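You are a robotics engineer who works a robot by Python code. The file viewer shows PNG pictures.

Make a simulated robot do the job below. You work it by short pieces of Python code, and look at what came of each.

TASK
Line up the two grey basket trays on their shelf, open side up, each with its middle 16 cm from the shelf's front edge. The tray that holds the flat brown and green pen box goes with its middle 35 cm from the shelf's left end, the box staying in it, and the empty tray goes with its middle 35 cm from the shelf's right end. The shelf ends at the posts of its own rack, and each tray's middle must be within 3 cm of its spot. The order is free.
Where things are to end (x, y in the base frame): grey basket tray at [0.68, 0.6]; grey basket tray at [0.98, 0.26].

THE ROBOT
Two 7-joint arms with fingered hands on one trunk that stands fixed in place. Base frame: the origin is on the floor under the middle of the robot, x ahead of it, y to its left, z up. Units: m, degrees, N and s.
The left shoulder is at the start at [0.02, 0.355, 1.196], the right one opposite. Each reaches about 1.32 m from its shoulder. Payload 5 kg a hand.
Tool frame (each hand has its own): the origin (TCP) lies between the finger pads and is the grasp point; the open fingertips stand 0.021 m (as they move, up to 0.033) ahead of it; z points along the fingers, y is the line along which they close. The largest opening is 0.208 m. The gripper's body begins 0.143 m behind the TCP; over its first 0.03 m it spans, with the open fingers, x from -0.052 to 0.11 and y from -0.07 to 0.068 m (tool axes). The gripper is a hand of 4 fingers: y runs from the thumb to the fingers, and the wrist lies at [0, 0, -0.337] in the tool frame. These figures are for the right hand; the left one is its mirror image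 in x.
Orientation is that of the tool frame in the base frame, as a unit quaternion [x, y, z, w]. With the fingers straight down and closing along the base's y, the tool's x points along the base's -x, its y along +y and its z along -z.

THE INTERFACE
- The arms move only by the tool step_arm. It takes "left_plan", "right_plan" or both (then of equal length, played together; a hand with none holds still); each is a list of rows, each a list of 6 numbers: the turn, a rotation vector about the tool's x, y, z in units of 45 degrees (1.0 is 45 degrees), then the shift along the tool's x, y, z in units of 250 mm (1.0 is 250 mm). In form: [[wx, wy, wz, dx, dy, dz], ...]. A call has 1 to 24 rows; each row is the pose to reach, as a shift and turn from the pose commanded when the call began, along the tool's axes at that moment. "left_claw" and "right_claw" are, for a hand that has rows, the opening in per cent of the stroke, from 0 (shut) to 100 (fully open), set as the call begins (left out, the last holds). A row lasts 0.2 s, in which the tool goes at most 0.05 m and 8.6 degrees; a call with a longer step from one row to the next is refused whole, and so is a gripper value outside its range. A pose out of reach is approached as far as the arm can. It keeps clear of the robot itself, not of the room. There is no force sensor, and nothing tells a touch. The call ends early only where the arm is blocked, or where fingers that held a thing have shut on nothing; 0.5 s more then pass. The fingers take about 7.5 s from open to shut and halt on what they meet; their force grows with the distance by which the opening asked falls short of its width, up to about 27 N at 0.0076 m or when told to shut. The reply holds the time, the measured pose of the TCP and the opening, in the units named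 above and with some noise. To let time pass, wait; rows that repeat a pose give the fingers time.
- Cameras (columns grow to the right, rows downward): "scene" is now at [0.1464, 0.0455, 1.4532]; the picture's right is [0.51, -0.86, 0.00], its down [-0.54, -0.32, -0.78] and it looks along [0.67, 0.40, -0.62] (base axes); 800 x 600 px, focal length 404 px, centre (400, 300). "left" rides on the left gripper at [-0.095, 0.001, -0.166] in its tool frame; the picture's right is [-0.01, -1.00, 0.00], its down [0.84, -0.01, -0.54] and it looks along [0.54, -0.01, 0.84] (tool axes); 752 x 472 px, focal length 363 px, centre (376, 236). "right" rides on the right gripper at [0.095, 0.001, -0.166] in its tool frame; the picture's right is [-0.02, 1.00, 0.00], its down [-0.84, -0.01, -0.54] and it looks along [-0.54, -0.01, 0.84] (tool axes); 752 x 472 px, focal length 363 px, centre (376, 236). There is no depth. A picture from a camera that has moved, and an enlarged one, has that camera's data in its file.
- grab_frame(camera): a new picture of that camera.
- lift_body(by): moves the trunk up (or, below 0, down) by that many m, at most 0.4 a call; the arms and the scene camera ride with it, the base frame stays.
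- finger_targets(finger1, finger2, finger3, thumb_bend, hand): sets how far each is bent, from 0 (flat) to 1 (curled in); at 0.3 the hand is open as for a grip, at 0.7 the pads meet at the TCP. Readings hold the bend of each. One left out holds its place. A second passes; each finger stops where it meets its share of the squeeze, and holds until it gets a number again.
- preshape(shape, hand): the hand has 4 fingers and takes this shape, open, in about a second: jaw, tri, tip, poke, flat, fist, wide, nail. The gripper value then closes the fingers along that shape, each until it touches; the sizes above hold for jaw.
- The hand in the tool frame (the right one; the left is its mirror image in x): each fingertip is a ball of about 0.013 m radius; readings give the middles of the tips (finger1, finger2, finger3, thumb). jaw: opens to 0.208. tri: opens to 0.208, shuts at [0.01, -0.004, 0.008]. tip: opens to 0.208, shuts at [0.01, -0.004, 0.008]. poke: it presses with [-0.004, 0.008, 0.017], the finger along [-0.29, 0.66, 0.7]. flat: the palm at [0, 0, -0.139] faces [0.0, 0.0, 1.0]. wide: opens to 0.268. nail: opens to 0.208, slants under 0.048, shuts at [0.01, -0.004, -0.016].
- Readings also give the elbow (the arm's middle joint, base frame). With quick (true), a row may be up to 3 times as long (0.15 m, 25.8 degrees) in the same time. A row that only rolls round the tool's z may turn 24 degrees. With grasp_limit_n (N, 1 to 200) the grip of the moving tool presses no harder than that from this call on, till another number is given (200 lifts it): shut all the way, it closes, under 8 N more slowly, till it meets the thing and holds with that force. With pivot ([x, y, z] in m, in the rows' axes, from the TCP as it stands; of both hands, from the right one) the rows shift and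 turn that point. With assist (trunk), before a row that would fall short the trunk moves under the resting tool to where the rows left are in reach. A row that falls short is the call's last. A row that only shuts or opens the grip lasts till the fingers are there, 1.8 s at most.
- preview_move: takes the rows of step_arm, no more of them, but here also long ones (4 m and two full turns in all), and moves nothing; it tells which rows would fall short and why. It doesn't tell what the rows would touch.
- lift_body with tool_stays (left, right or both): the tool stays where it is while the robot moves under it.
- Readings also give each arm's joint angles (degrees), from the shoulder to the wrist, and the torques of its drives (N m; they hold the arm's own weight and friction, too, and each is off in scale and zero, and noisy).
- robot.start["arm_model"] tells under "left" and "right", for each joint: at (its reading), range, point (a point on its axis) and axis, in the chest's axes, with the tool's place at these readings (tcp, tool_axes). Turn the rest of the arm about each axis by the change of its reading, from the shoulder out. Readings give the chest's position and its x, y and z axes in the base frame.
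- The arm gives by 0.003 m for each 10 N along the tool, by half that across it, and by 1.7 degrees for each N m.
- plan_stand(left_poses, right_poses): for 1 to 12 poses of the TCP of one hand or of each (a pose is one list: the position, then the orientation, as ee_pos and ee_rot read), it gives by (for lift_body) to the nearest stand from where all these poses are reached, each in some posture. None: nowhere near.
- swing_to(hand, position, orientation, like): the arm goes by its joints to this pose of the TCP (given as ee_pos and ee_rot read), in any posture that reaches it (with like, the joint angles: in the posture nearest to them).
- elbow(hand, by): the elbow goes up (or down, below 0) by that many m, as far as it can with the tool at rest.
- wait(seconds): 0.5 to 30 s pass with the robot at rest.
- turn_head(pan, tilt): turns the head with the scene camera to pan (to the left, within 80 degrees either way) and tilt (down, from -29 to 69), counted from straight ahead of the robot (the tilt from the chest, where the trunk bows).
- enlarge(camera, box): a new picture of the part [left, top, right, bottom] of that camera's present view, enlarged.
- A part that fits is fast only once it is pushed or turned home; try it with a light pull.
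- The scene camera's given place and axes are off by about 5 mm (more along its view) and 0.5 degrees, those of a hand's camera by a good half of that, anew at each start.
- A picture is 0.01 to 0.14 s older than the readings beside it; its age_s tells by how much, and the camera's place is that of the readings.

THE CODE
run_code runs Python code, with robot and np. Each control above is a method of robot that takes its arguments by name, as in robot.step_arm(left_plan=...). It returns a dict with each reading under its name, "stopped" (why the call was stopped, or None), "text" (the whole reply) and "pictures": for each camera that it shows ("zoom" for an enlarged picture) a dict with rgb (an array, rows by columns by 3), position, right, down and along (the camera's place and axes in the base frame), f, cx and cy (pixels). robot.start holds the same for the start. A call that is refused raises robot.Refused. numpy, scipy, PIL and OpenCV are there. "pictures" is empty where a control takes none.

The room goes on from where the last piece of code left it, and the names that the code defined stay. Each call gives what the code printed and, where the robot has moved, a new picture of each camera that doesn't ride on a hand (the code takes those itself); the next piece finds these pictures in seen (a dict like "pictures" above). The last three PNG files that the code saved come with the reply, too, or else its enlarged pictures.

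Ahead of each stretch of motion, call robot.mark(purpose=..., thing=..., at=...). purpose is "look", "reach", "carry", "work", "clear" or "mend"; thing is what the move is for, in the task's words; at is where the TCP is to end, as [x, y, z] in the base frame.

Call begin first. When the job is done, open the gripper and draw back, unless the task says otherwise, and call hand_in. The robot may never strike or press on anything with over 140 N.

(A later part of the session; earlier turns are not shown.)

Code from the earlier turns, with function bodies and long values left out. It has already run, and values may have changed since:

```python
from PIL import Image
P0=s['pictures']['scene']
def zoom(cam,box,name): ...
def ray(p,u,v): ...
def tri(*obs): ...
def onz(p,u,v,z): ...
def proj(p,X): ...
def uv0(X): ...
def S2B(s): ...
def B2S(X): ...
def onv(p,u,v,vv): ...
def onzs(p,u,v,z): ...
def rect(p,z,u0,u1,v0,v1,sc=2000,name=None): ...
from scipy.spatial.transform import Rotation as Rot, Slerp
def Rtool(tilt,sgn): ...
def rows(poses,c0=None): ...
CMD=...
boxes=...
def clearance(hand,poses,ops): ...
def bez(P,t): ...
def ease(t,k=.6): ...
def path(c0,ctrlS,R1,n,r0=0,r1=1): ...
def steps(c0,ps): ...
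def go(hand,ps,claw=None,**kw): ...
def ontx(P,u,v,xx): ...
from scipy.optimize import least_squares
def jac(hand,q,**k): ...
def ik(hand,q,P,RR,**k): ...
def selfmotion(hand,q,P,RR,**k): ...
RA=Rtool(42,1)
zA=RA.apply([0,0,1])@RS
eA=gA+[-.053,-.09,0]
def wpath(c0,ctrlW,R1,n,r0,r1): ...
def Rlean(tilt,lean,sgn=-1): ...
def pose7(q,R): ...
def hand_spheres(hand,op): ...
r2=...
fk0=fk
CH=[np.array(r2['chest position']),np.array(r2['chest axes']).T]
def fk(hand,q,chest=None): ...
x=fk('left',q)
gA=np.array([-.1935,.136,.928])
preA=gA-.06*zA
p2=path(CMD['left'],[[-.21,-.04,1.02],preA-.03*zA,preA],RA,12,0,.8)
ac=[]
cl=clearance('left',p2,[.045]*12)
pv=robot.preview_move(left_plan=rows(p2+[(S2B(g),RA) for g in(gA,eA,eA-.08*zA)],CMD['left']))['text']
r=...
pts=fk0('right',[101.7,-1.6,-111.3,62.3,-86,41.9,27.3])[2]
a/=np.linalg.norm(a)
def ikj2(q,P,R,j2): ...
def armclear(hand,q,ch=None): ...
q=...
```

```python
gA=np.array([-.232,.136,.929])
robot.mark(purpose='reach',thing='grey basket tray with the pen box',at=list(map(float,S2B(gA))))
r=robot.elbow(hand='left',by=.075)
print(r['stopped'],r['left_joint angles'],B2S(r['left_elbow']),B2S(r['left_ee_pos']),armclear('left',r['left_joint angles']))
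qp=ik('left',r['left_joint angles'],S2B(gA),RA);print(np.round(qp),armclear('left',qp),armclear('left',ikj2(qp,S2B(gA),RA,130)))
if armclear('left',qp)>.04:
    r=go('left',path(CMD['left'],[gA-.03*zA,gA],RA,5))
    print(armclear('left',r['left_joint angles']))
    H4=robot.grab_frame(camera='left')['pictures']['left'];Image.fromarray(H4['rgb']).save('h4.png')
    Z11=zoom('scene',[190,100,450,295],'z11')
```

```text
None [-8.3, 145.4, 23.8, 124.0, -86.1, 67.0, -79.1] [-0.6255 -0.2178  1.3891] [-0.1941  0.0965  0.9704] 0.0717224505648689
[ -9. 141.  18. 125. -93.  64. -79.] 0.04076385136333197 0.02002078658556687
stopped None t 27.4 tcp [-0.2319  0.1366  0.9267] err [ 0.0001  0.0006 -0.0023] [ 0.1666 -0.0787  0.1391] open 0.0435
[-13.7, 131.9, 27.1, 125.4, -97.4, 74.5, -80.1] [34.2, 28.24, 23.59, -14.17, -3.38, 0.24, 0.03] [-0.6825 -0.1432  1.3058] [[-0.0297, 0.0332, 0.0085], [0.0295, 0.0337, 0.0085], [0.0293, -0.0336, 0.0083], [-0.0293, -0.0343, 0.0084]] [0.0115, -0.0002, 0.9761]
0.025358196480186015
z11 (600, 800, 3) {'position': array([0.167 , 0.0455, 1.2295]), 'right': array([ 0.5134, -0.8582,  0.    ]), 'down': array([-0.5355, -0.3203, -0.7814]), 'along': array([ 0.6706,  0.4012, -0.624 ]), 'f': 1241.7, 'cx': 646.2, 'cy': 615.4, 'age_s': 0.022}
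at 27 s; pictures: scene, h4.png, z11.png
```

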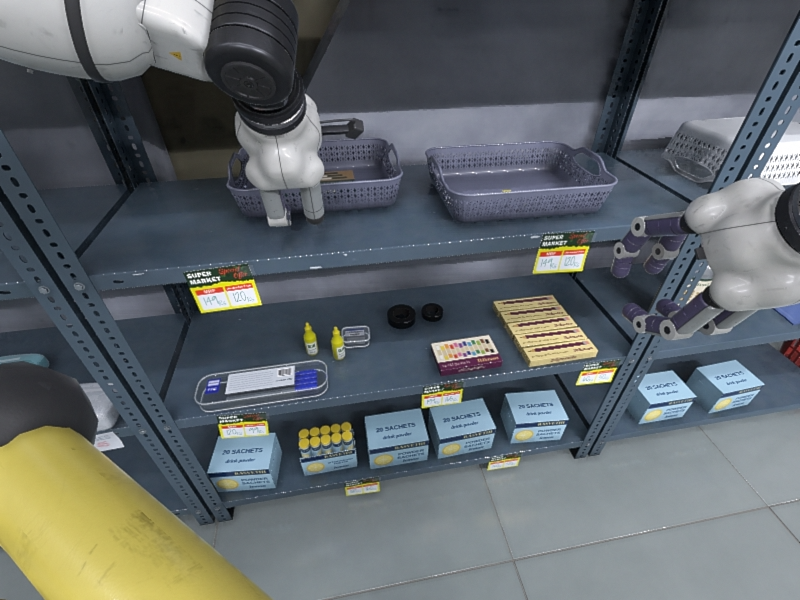

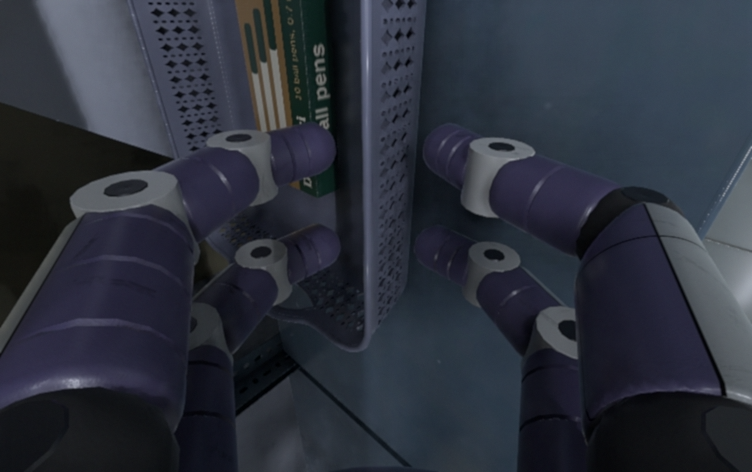

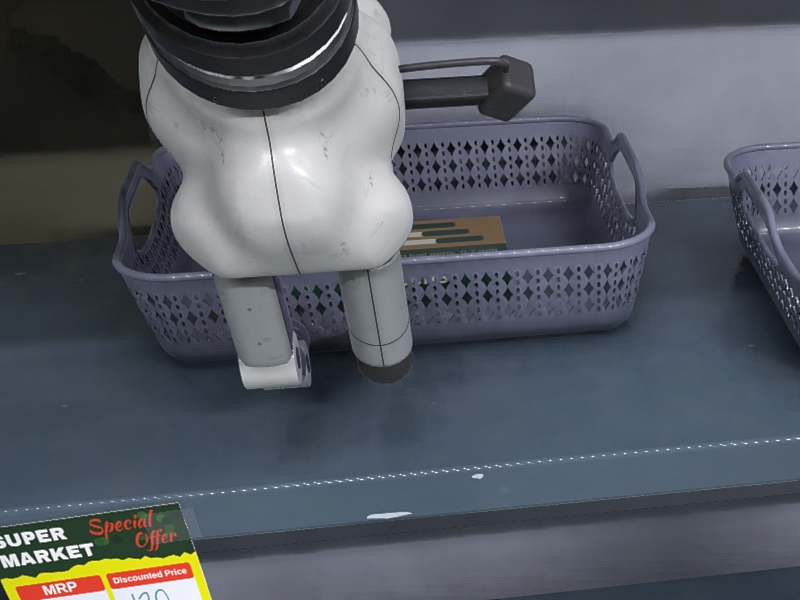

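```python
r=go('left',[tuple(CMD['left'])],claw=0,grasp_limit_n=5)
print(armclear('left',r['left_joint angles']))
H5=robot.grab_frame(camera='left')['pictures']['left'];Image.fromarray(H5['rgb']).save('h5.png')
Z12=zoom('scene',[190,100,450,295],'z12')
a=rect(Z11,.938,-.47,.03,0.05,.42);b=rect(Z12,.938,-.47,.03,0.05,.42);Image.fromarray(np.vstack([a,b])).save('ra.png')
```

```text
stopped None t 29.7 tcp [-0.2318  0.1365  0.9267] err [ 0.0002  0.0005 -0.0023] [0.194  0.056  0.0792] open 0.003
[-13.7, 131.9, 27.1, 125.4, -97.3, 74.5, -80.1] [34.44, 27.61, 23.83, -14.13, -3.14, 0.27, -0.01] [-0.6825 -0.1432  1.3058] [[-0.0285, 0.015, 0.0076], [0.0288, 0.0147, 0.0078], [0.0293, -0.013, 0.0084], [-0.0292, -0.0117, 0.0085]] [0.0115, -0.0002, 0.9761]
0.025358224547868652
z12 (600, 800, 3) {'position': array([0.1669, 0.0455, 1.2295]), 'right': array([ 0.5133, -0.8582,  0.    ]), 'down': array([-0.5355, -0.3203, -0.7814]), 'along': array([ 0.6706,  0.4011, -0.624 ]), 'f': 1241.7, 'cx': 646.2, 'cy': 615.4, 'age_s': 0.028}
at 30 s; pictures: scene, h5.png, z12.png, ra.png
```

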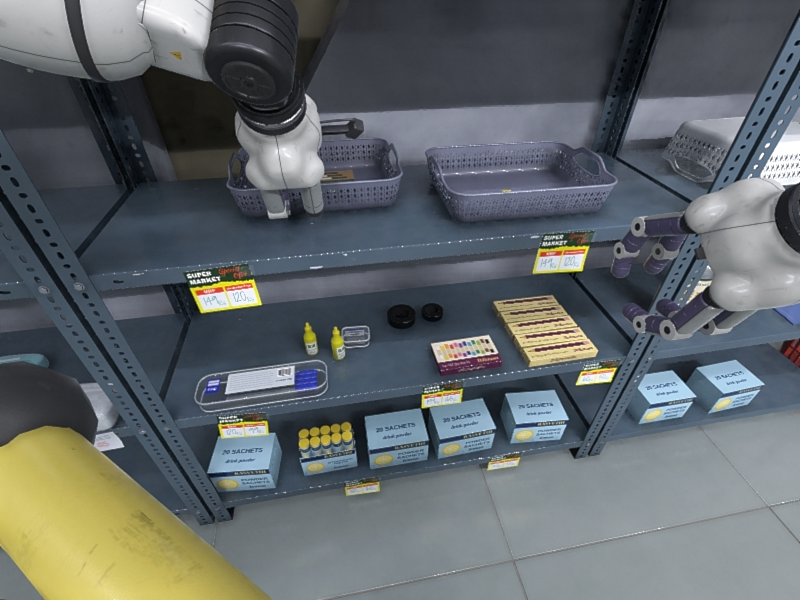

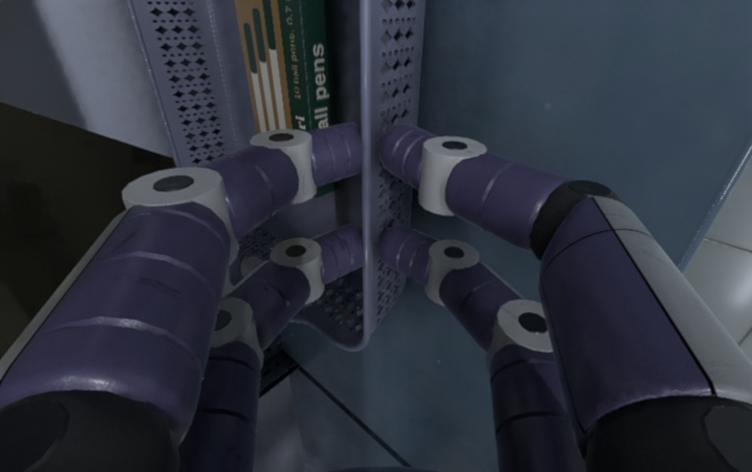

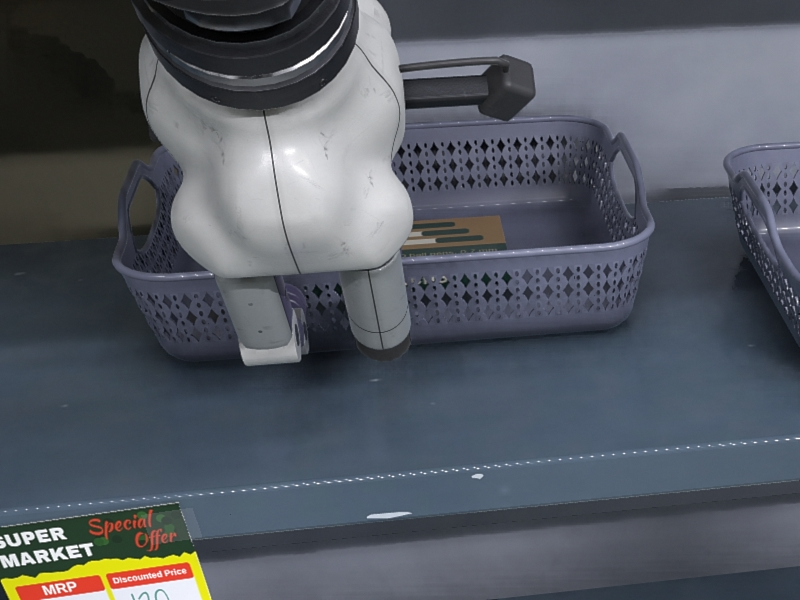

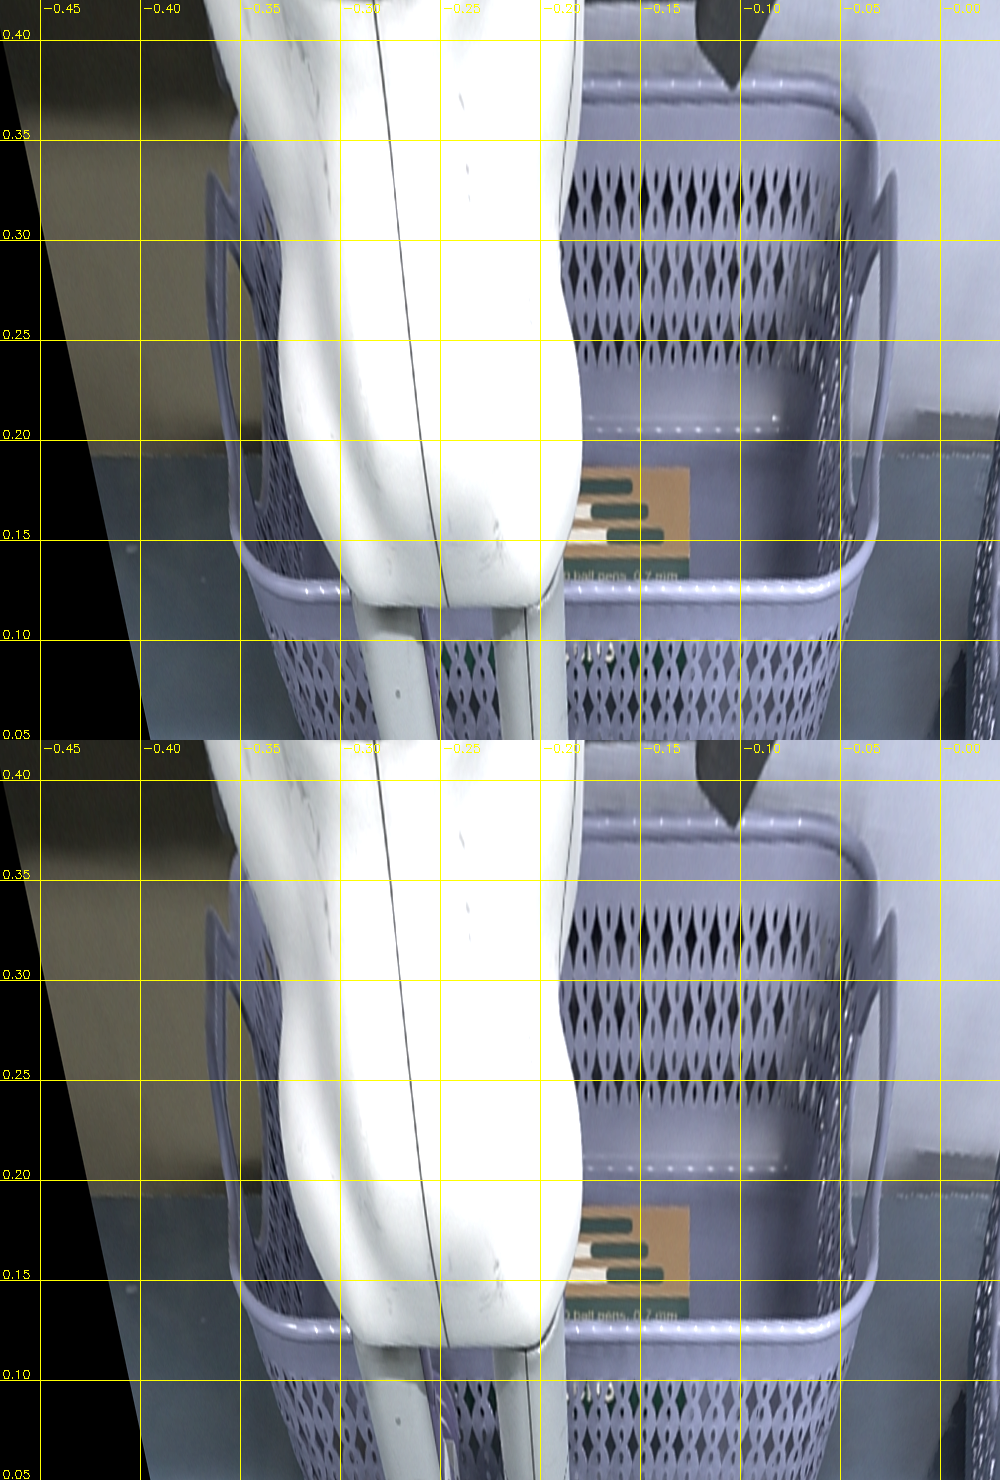

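```python
eA=gA+[-.053,-.094,.001]
pS=path(CMD['left'],[eA],RA,9)
pv=robot.preview_move(left_plan=rows(pS+[(S2B(eA-.06*zA),RA)],CMD['left']))['text'];print(pv)
if pv.startswith('every'):
    robot.mark(purpose='carry',thing='grey basket tray with the pen box',at=list(map(float,S2B(eA))))
    r=go('left',pS);print(armclear('left',r['left_joint angles']))
    H5=robot.grab_frame(camera='left')['pictures']['left'];Image.fromarray(H5['rgb']).save('h5.png')
    Z12=zoom('scene',[160,100,420,295],'z12')
    rect(Z12,.936,-.5,0,-.02,.38,name='ra.png')
```

```text
every row is in reach
left fingertips at the last pose, as now bent (base frame): [[0.568, 0.508, 0.978], [0.53, 0.552, 0.978], [0.514, 0.538, 0.959], [0.553, 0.495, 0.96]]
stopped None t 32.0 tcp [-0.2846  0.043   0.9293] err [ 0.0004  0.001  -0.0007] [0.0966 0.1003 0.0961] open 0.0025
[-3.6, 128.0, 26.1, 138.2, -94.3, 80.3, -75.4] [26.0, 30.04, 22.05, -15.35, -3.78, 0.67, 0.02] [-0.7397 -0.1742  1.2956] [[-0.0288, 0.0148, 0.0093], [0.0288, 0.0147, 0.0078], [0.0293, -0.013, 0.0084], [-0.0292, -0.0117, 0.0085]] [0.0116, -0.0001, 0.9764]
0.0823725178892819
z12 (600, 800, 3) {'position': array([0.167 , 0.0457, 1.2299]), 'right': array([ 0.5133, -0.8582,  0.    ]), 'down': array([-0.5357, -0.3204, -0.7813]), 'along': array([ 0.6705,  0.401 , -0.6242]), 'f': 1241.7, 'cx': 738.5, 'cy': 615.4, 'age_s': 0.017}
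at 32 s; pictures: scene, h5.png, z12.png, ra.png
```

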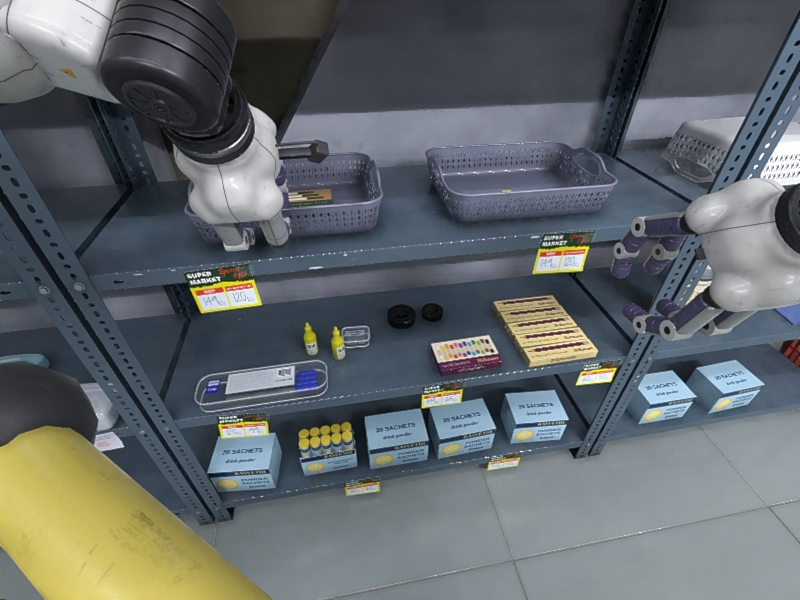

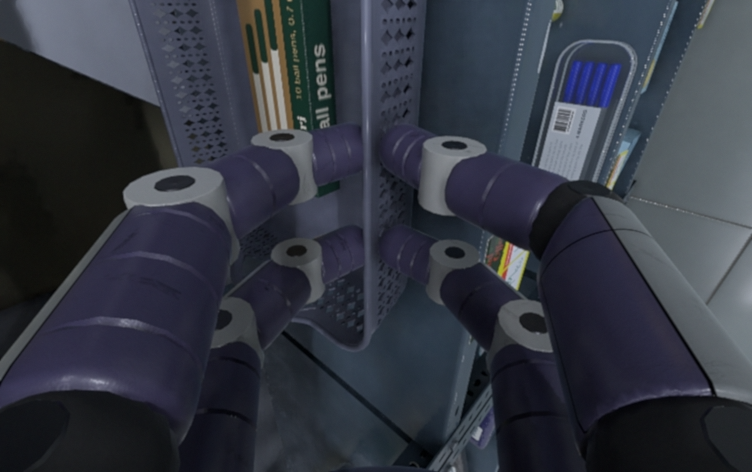

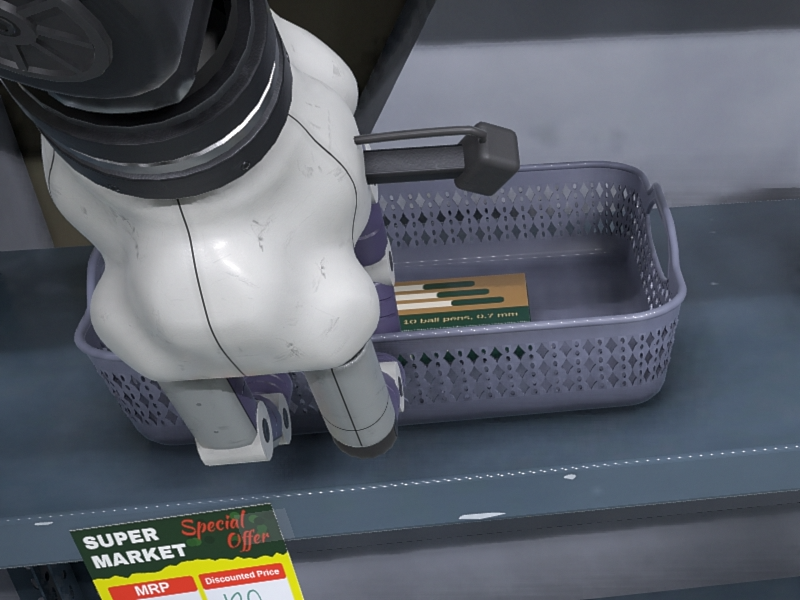

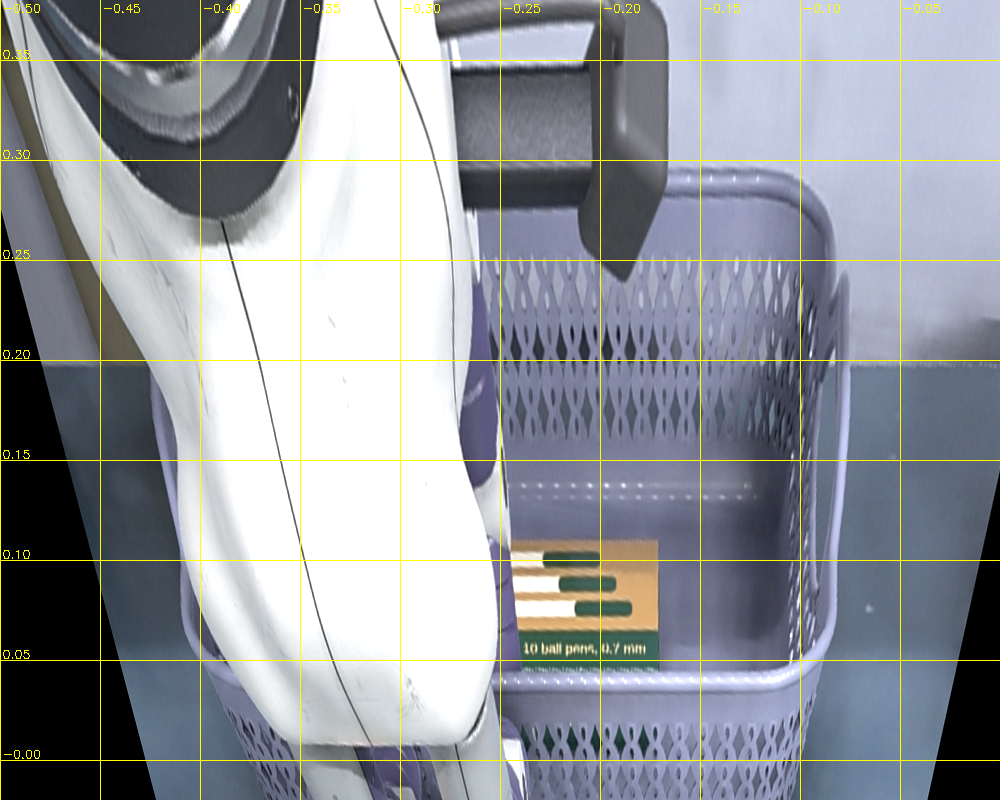

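```python
oA=np.array([-.32,-.135,1.07])
pO=path(CMD['left'],[eA-.10*zA,eA-.15*zA,oA],Rtool(20,1),10,.25,1)
cl=clearance('left',pO,[.045]*10)
pv=robot.preview_move(left_plan=rows(pO,CMD['left']))['text'];print(pv,steps(CMD['left'],pO),cl)
q=np.array(r['left_joint angles']);ac=[]
for P,R in pO:
    q=ik('left',q,P,R);ac.append(armclear('left',q))
print(np.round(ac,3),np.round(q))
if pv.startswith('every') and min(ac)>.05:
    robot.mark(purpose='clear',thing='grey basket tray with the pen box',at=list(map(float,S2B(oA))))
    r=go('left',[tuple(CMD['left'])],claw=20)
    r=go('left',pO)
    Z12=zoom('scene',[160,110,400,290],'z12');Z13=zoom('scene',[400,100,640,280],'z13')
    a=rect(Z12,.936,-.5,0,-.02,.33);b=rect(Z13,.936,-.05,.45,-.02,.33);Image.fromarray(np.vstack([a,b])).save('ra.png')
```

```text
every row is in reach
left fingertips at the last pose, as now bent (base frame): [[0.442, 0.445, 1.066], [0.404, 0.488, 1.067], [0.384, 0.471, 1.057], [0.423, 0.428, 1.058]] (np.float64(0.02779722936480843), np.float64(3.7859555555555584)) {'shelf': array([0.024, 0.041, 0.064, 0.09 , 0.118, 0.145, 0.17 , 0.187, 0.199,
       0.208])}
[0.091 0.104 0.117 0.129 0.137 0.144 0.149 0.154 0.158 0.16 ] [  9. 129.  40. 127. -52.  96. -89.]
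stopped None t 33.1 tcp [-0.2845  0.0432  0.9292] err [ 0.0005  0.0012 -0.0008] [-0.0382  0.1276  0.1575] open 0.0425
[-3.8, 128.2, 26.1, 138.2, -94.4, 80.3, -75.3] [24.26, 29.63, 20.79, -14.46, -3.36, 0.51, 0.04] [-0.7448 -0.1772  1.2983] [[-0.0293, 0.0325, 0.0084], [0.029, 0.0334, 0.0079], [0.0292, -0.0344, 0.0078], [-0.0297, -0.0337, 0.0081]] [0.0114, -0.0002, 0.9764]
stopped None t 35.6 tcp [-0.3189 -0.1331  1.0692] err [ 0.0011  0.0019 -0.0008] [-0.0973 -0.2327  0.0226] open 0.0423
[9.0, 128.8, 39.6, 127.2, -52.1, 95.6, -88.5] [15.81, 27.02, 16.46, -19.0, -1.75, -0.12, -0.05] [-0.7878 -0.2408  1.3154] [[-0.0293, 0.0325, 0.0084], [0.029, 0.0334, 0.0079], [0.0292, -0.0344, 0.0078], [-0.0297, -0.0337, 0.0081]] [0.0126, -0.0008, 0.9767]
z12 (600, 800, 3) {'position': array([0.167 , 0.0454, 1.2305]), 'right': array([ 0.5132, -0.8582, -0.0002]), 'down': array([-0.5358, -0.3202, -0.7813]), 'along': array([ 0.6705,  0.4011, -0.6242]), 'f': 1345.2, 'cx': 800.0, 'cy': 633.3, 'age_s': 0.027}
z13 (600, 800, 3) {'position': array([0.167 , 0.0454, 1.2305]), 'right': array([ 0.5132, -0.8582, -0.0002]), 'down': array([-0.5358, -0.3202, -0.7813]), 'along': array([ 0.6705,  0.4011, -0.6242]), 'f': 1345.2, 'cx': 0.0, 'cy': 666.7, 'age_s': 0.027}
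at 36 s; pictures: scene, z12.png, z13.png, ra.png
```

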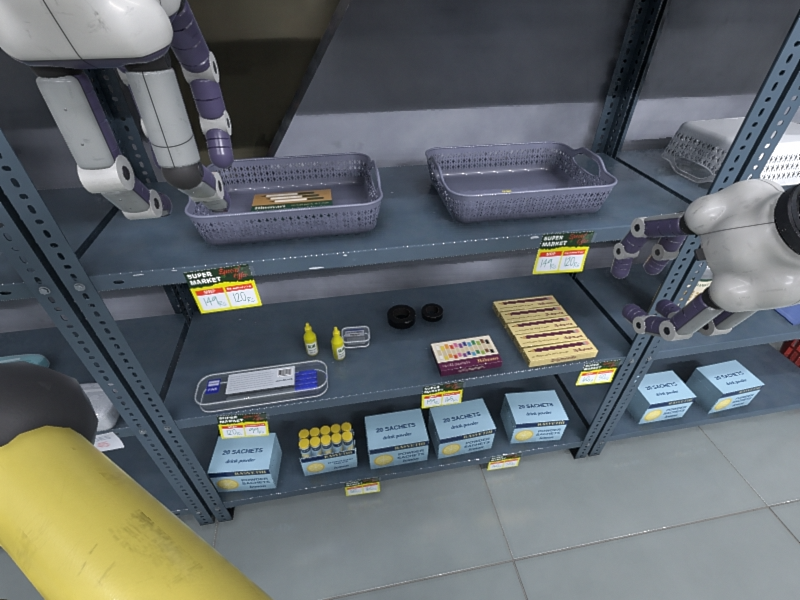

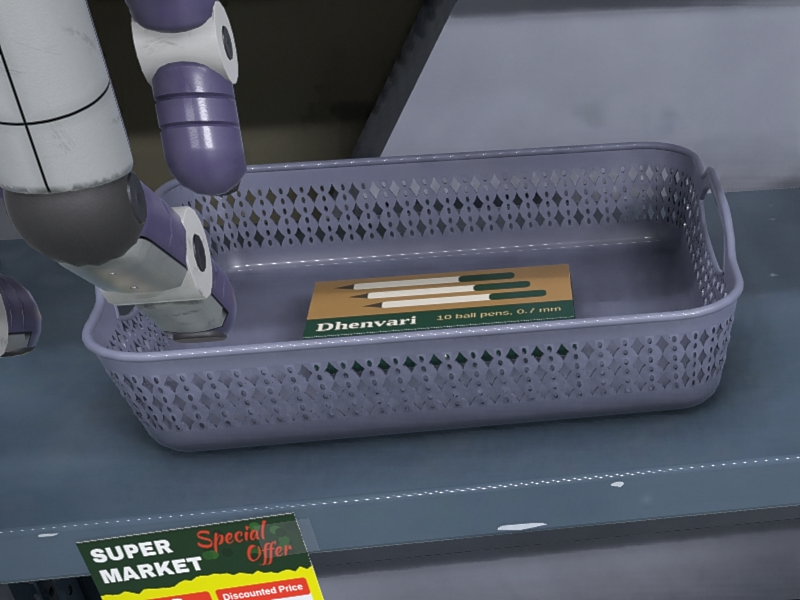

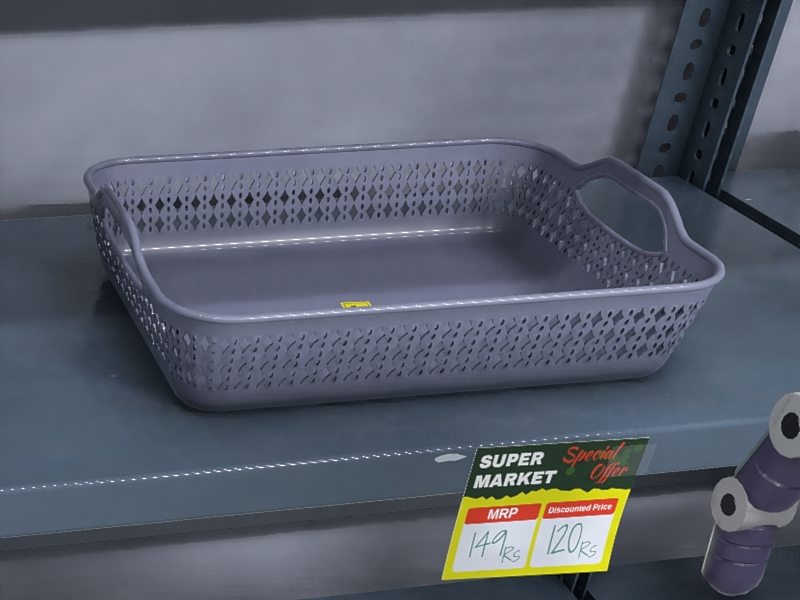

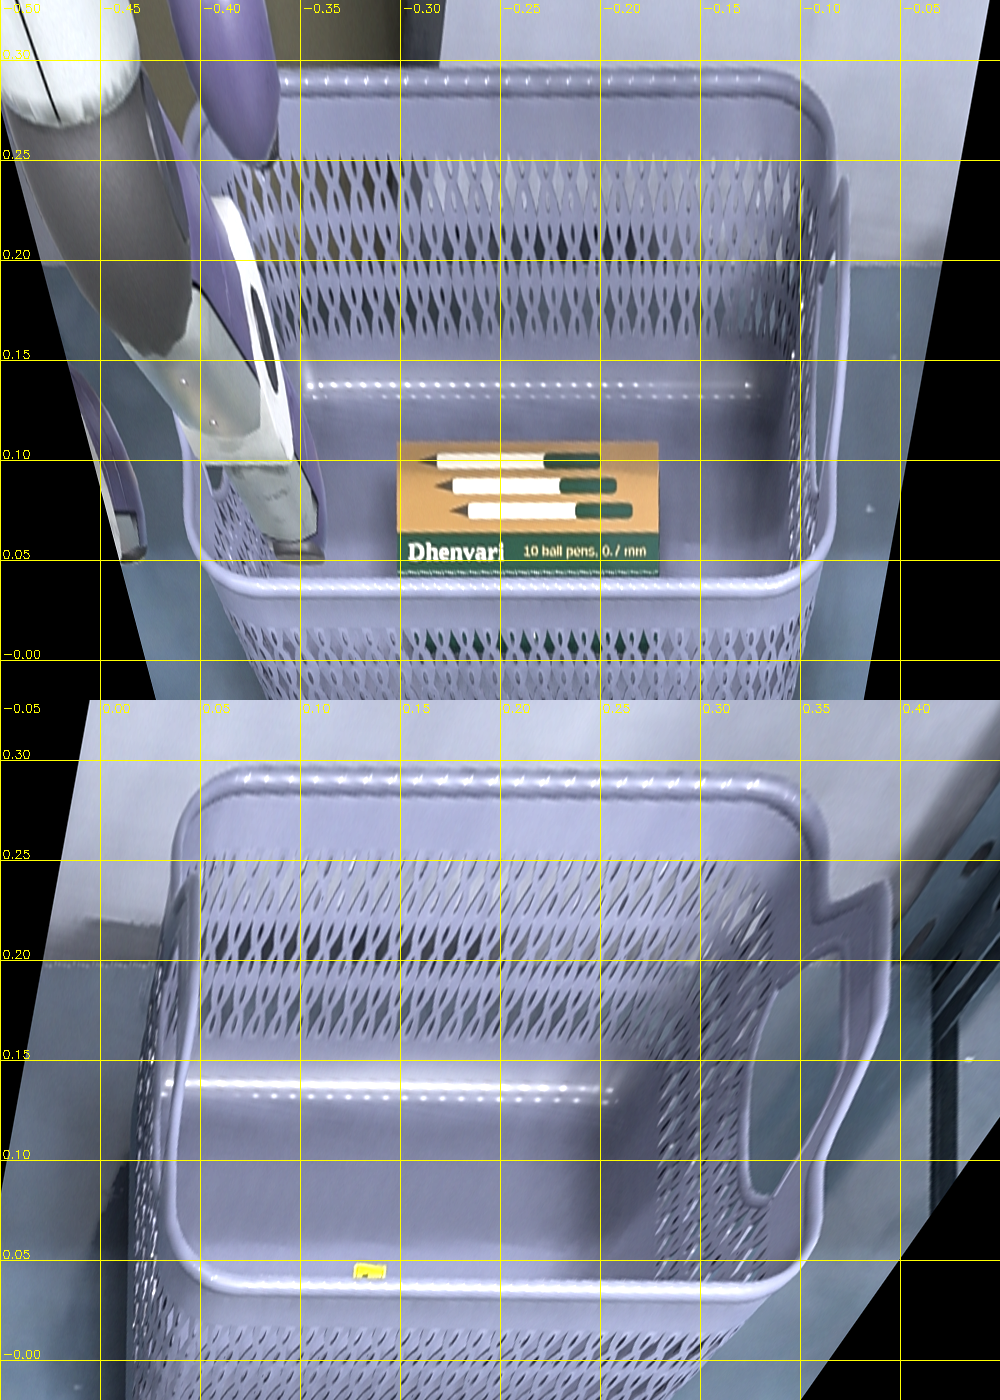

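Request:
hand_in()

```text
Handed in.
```

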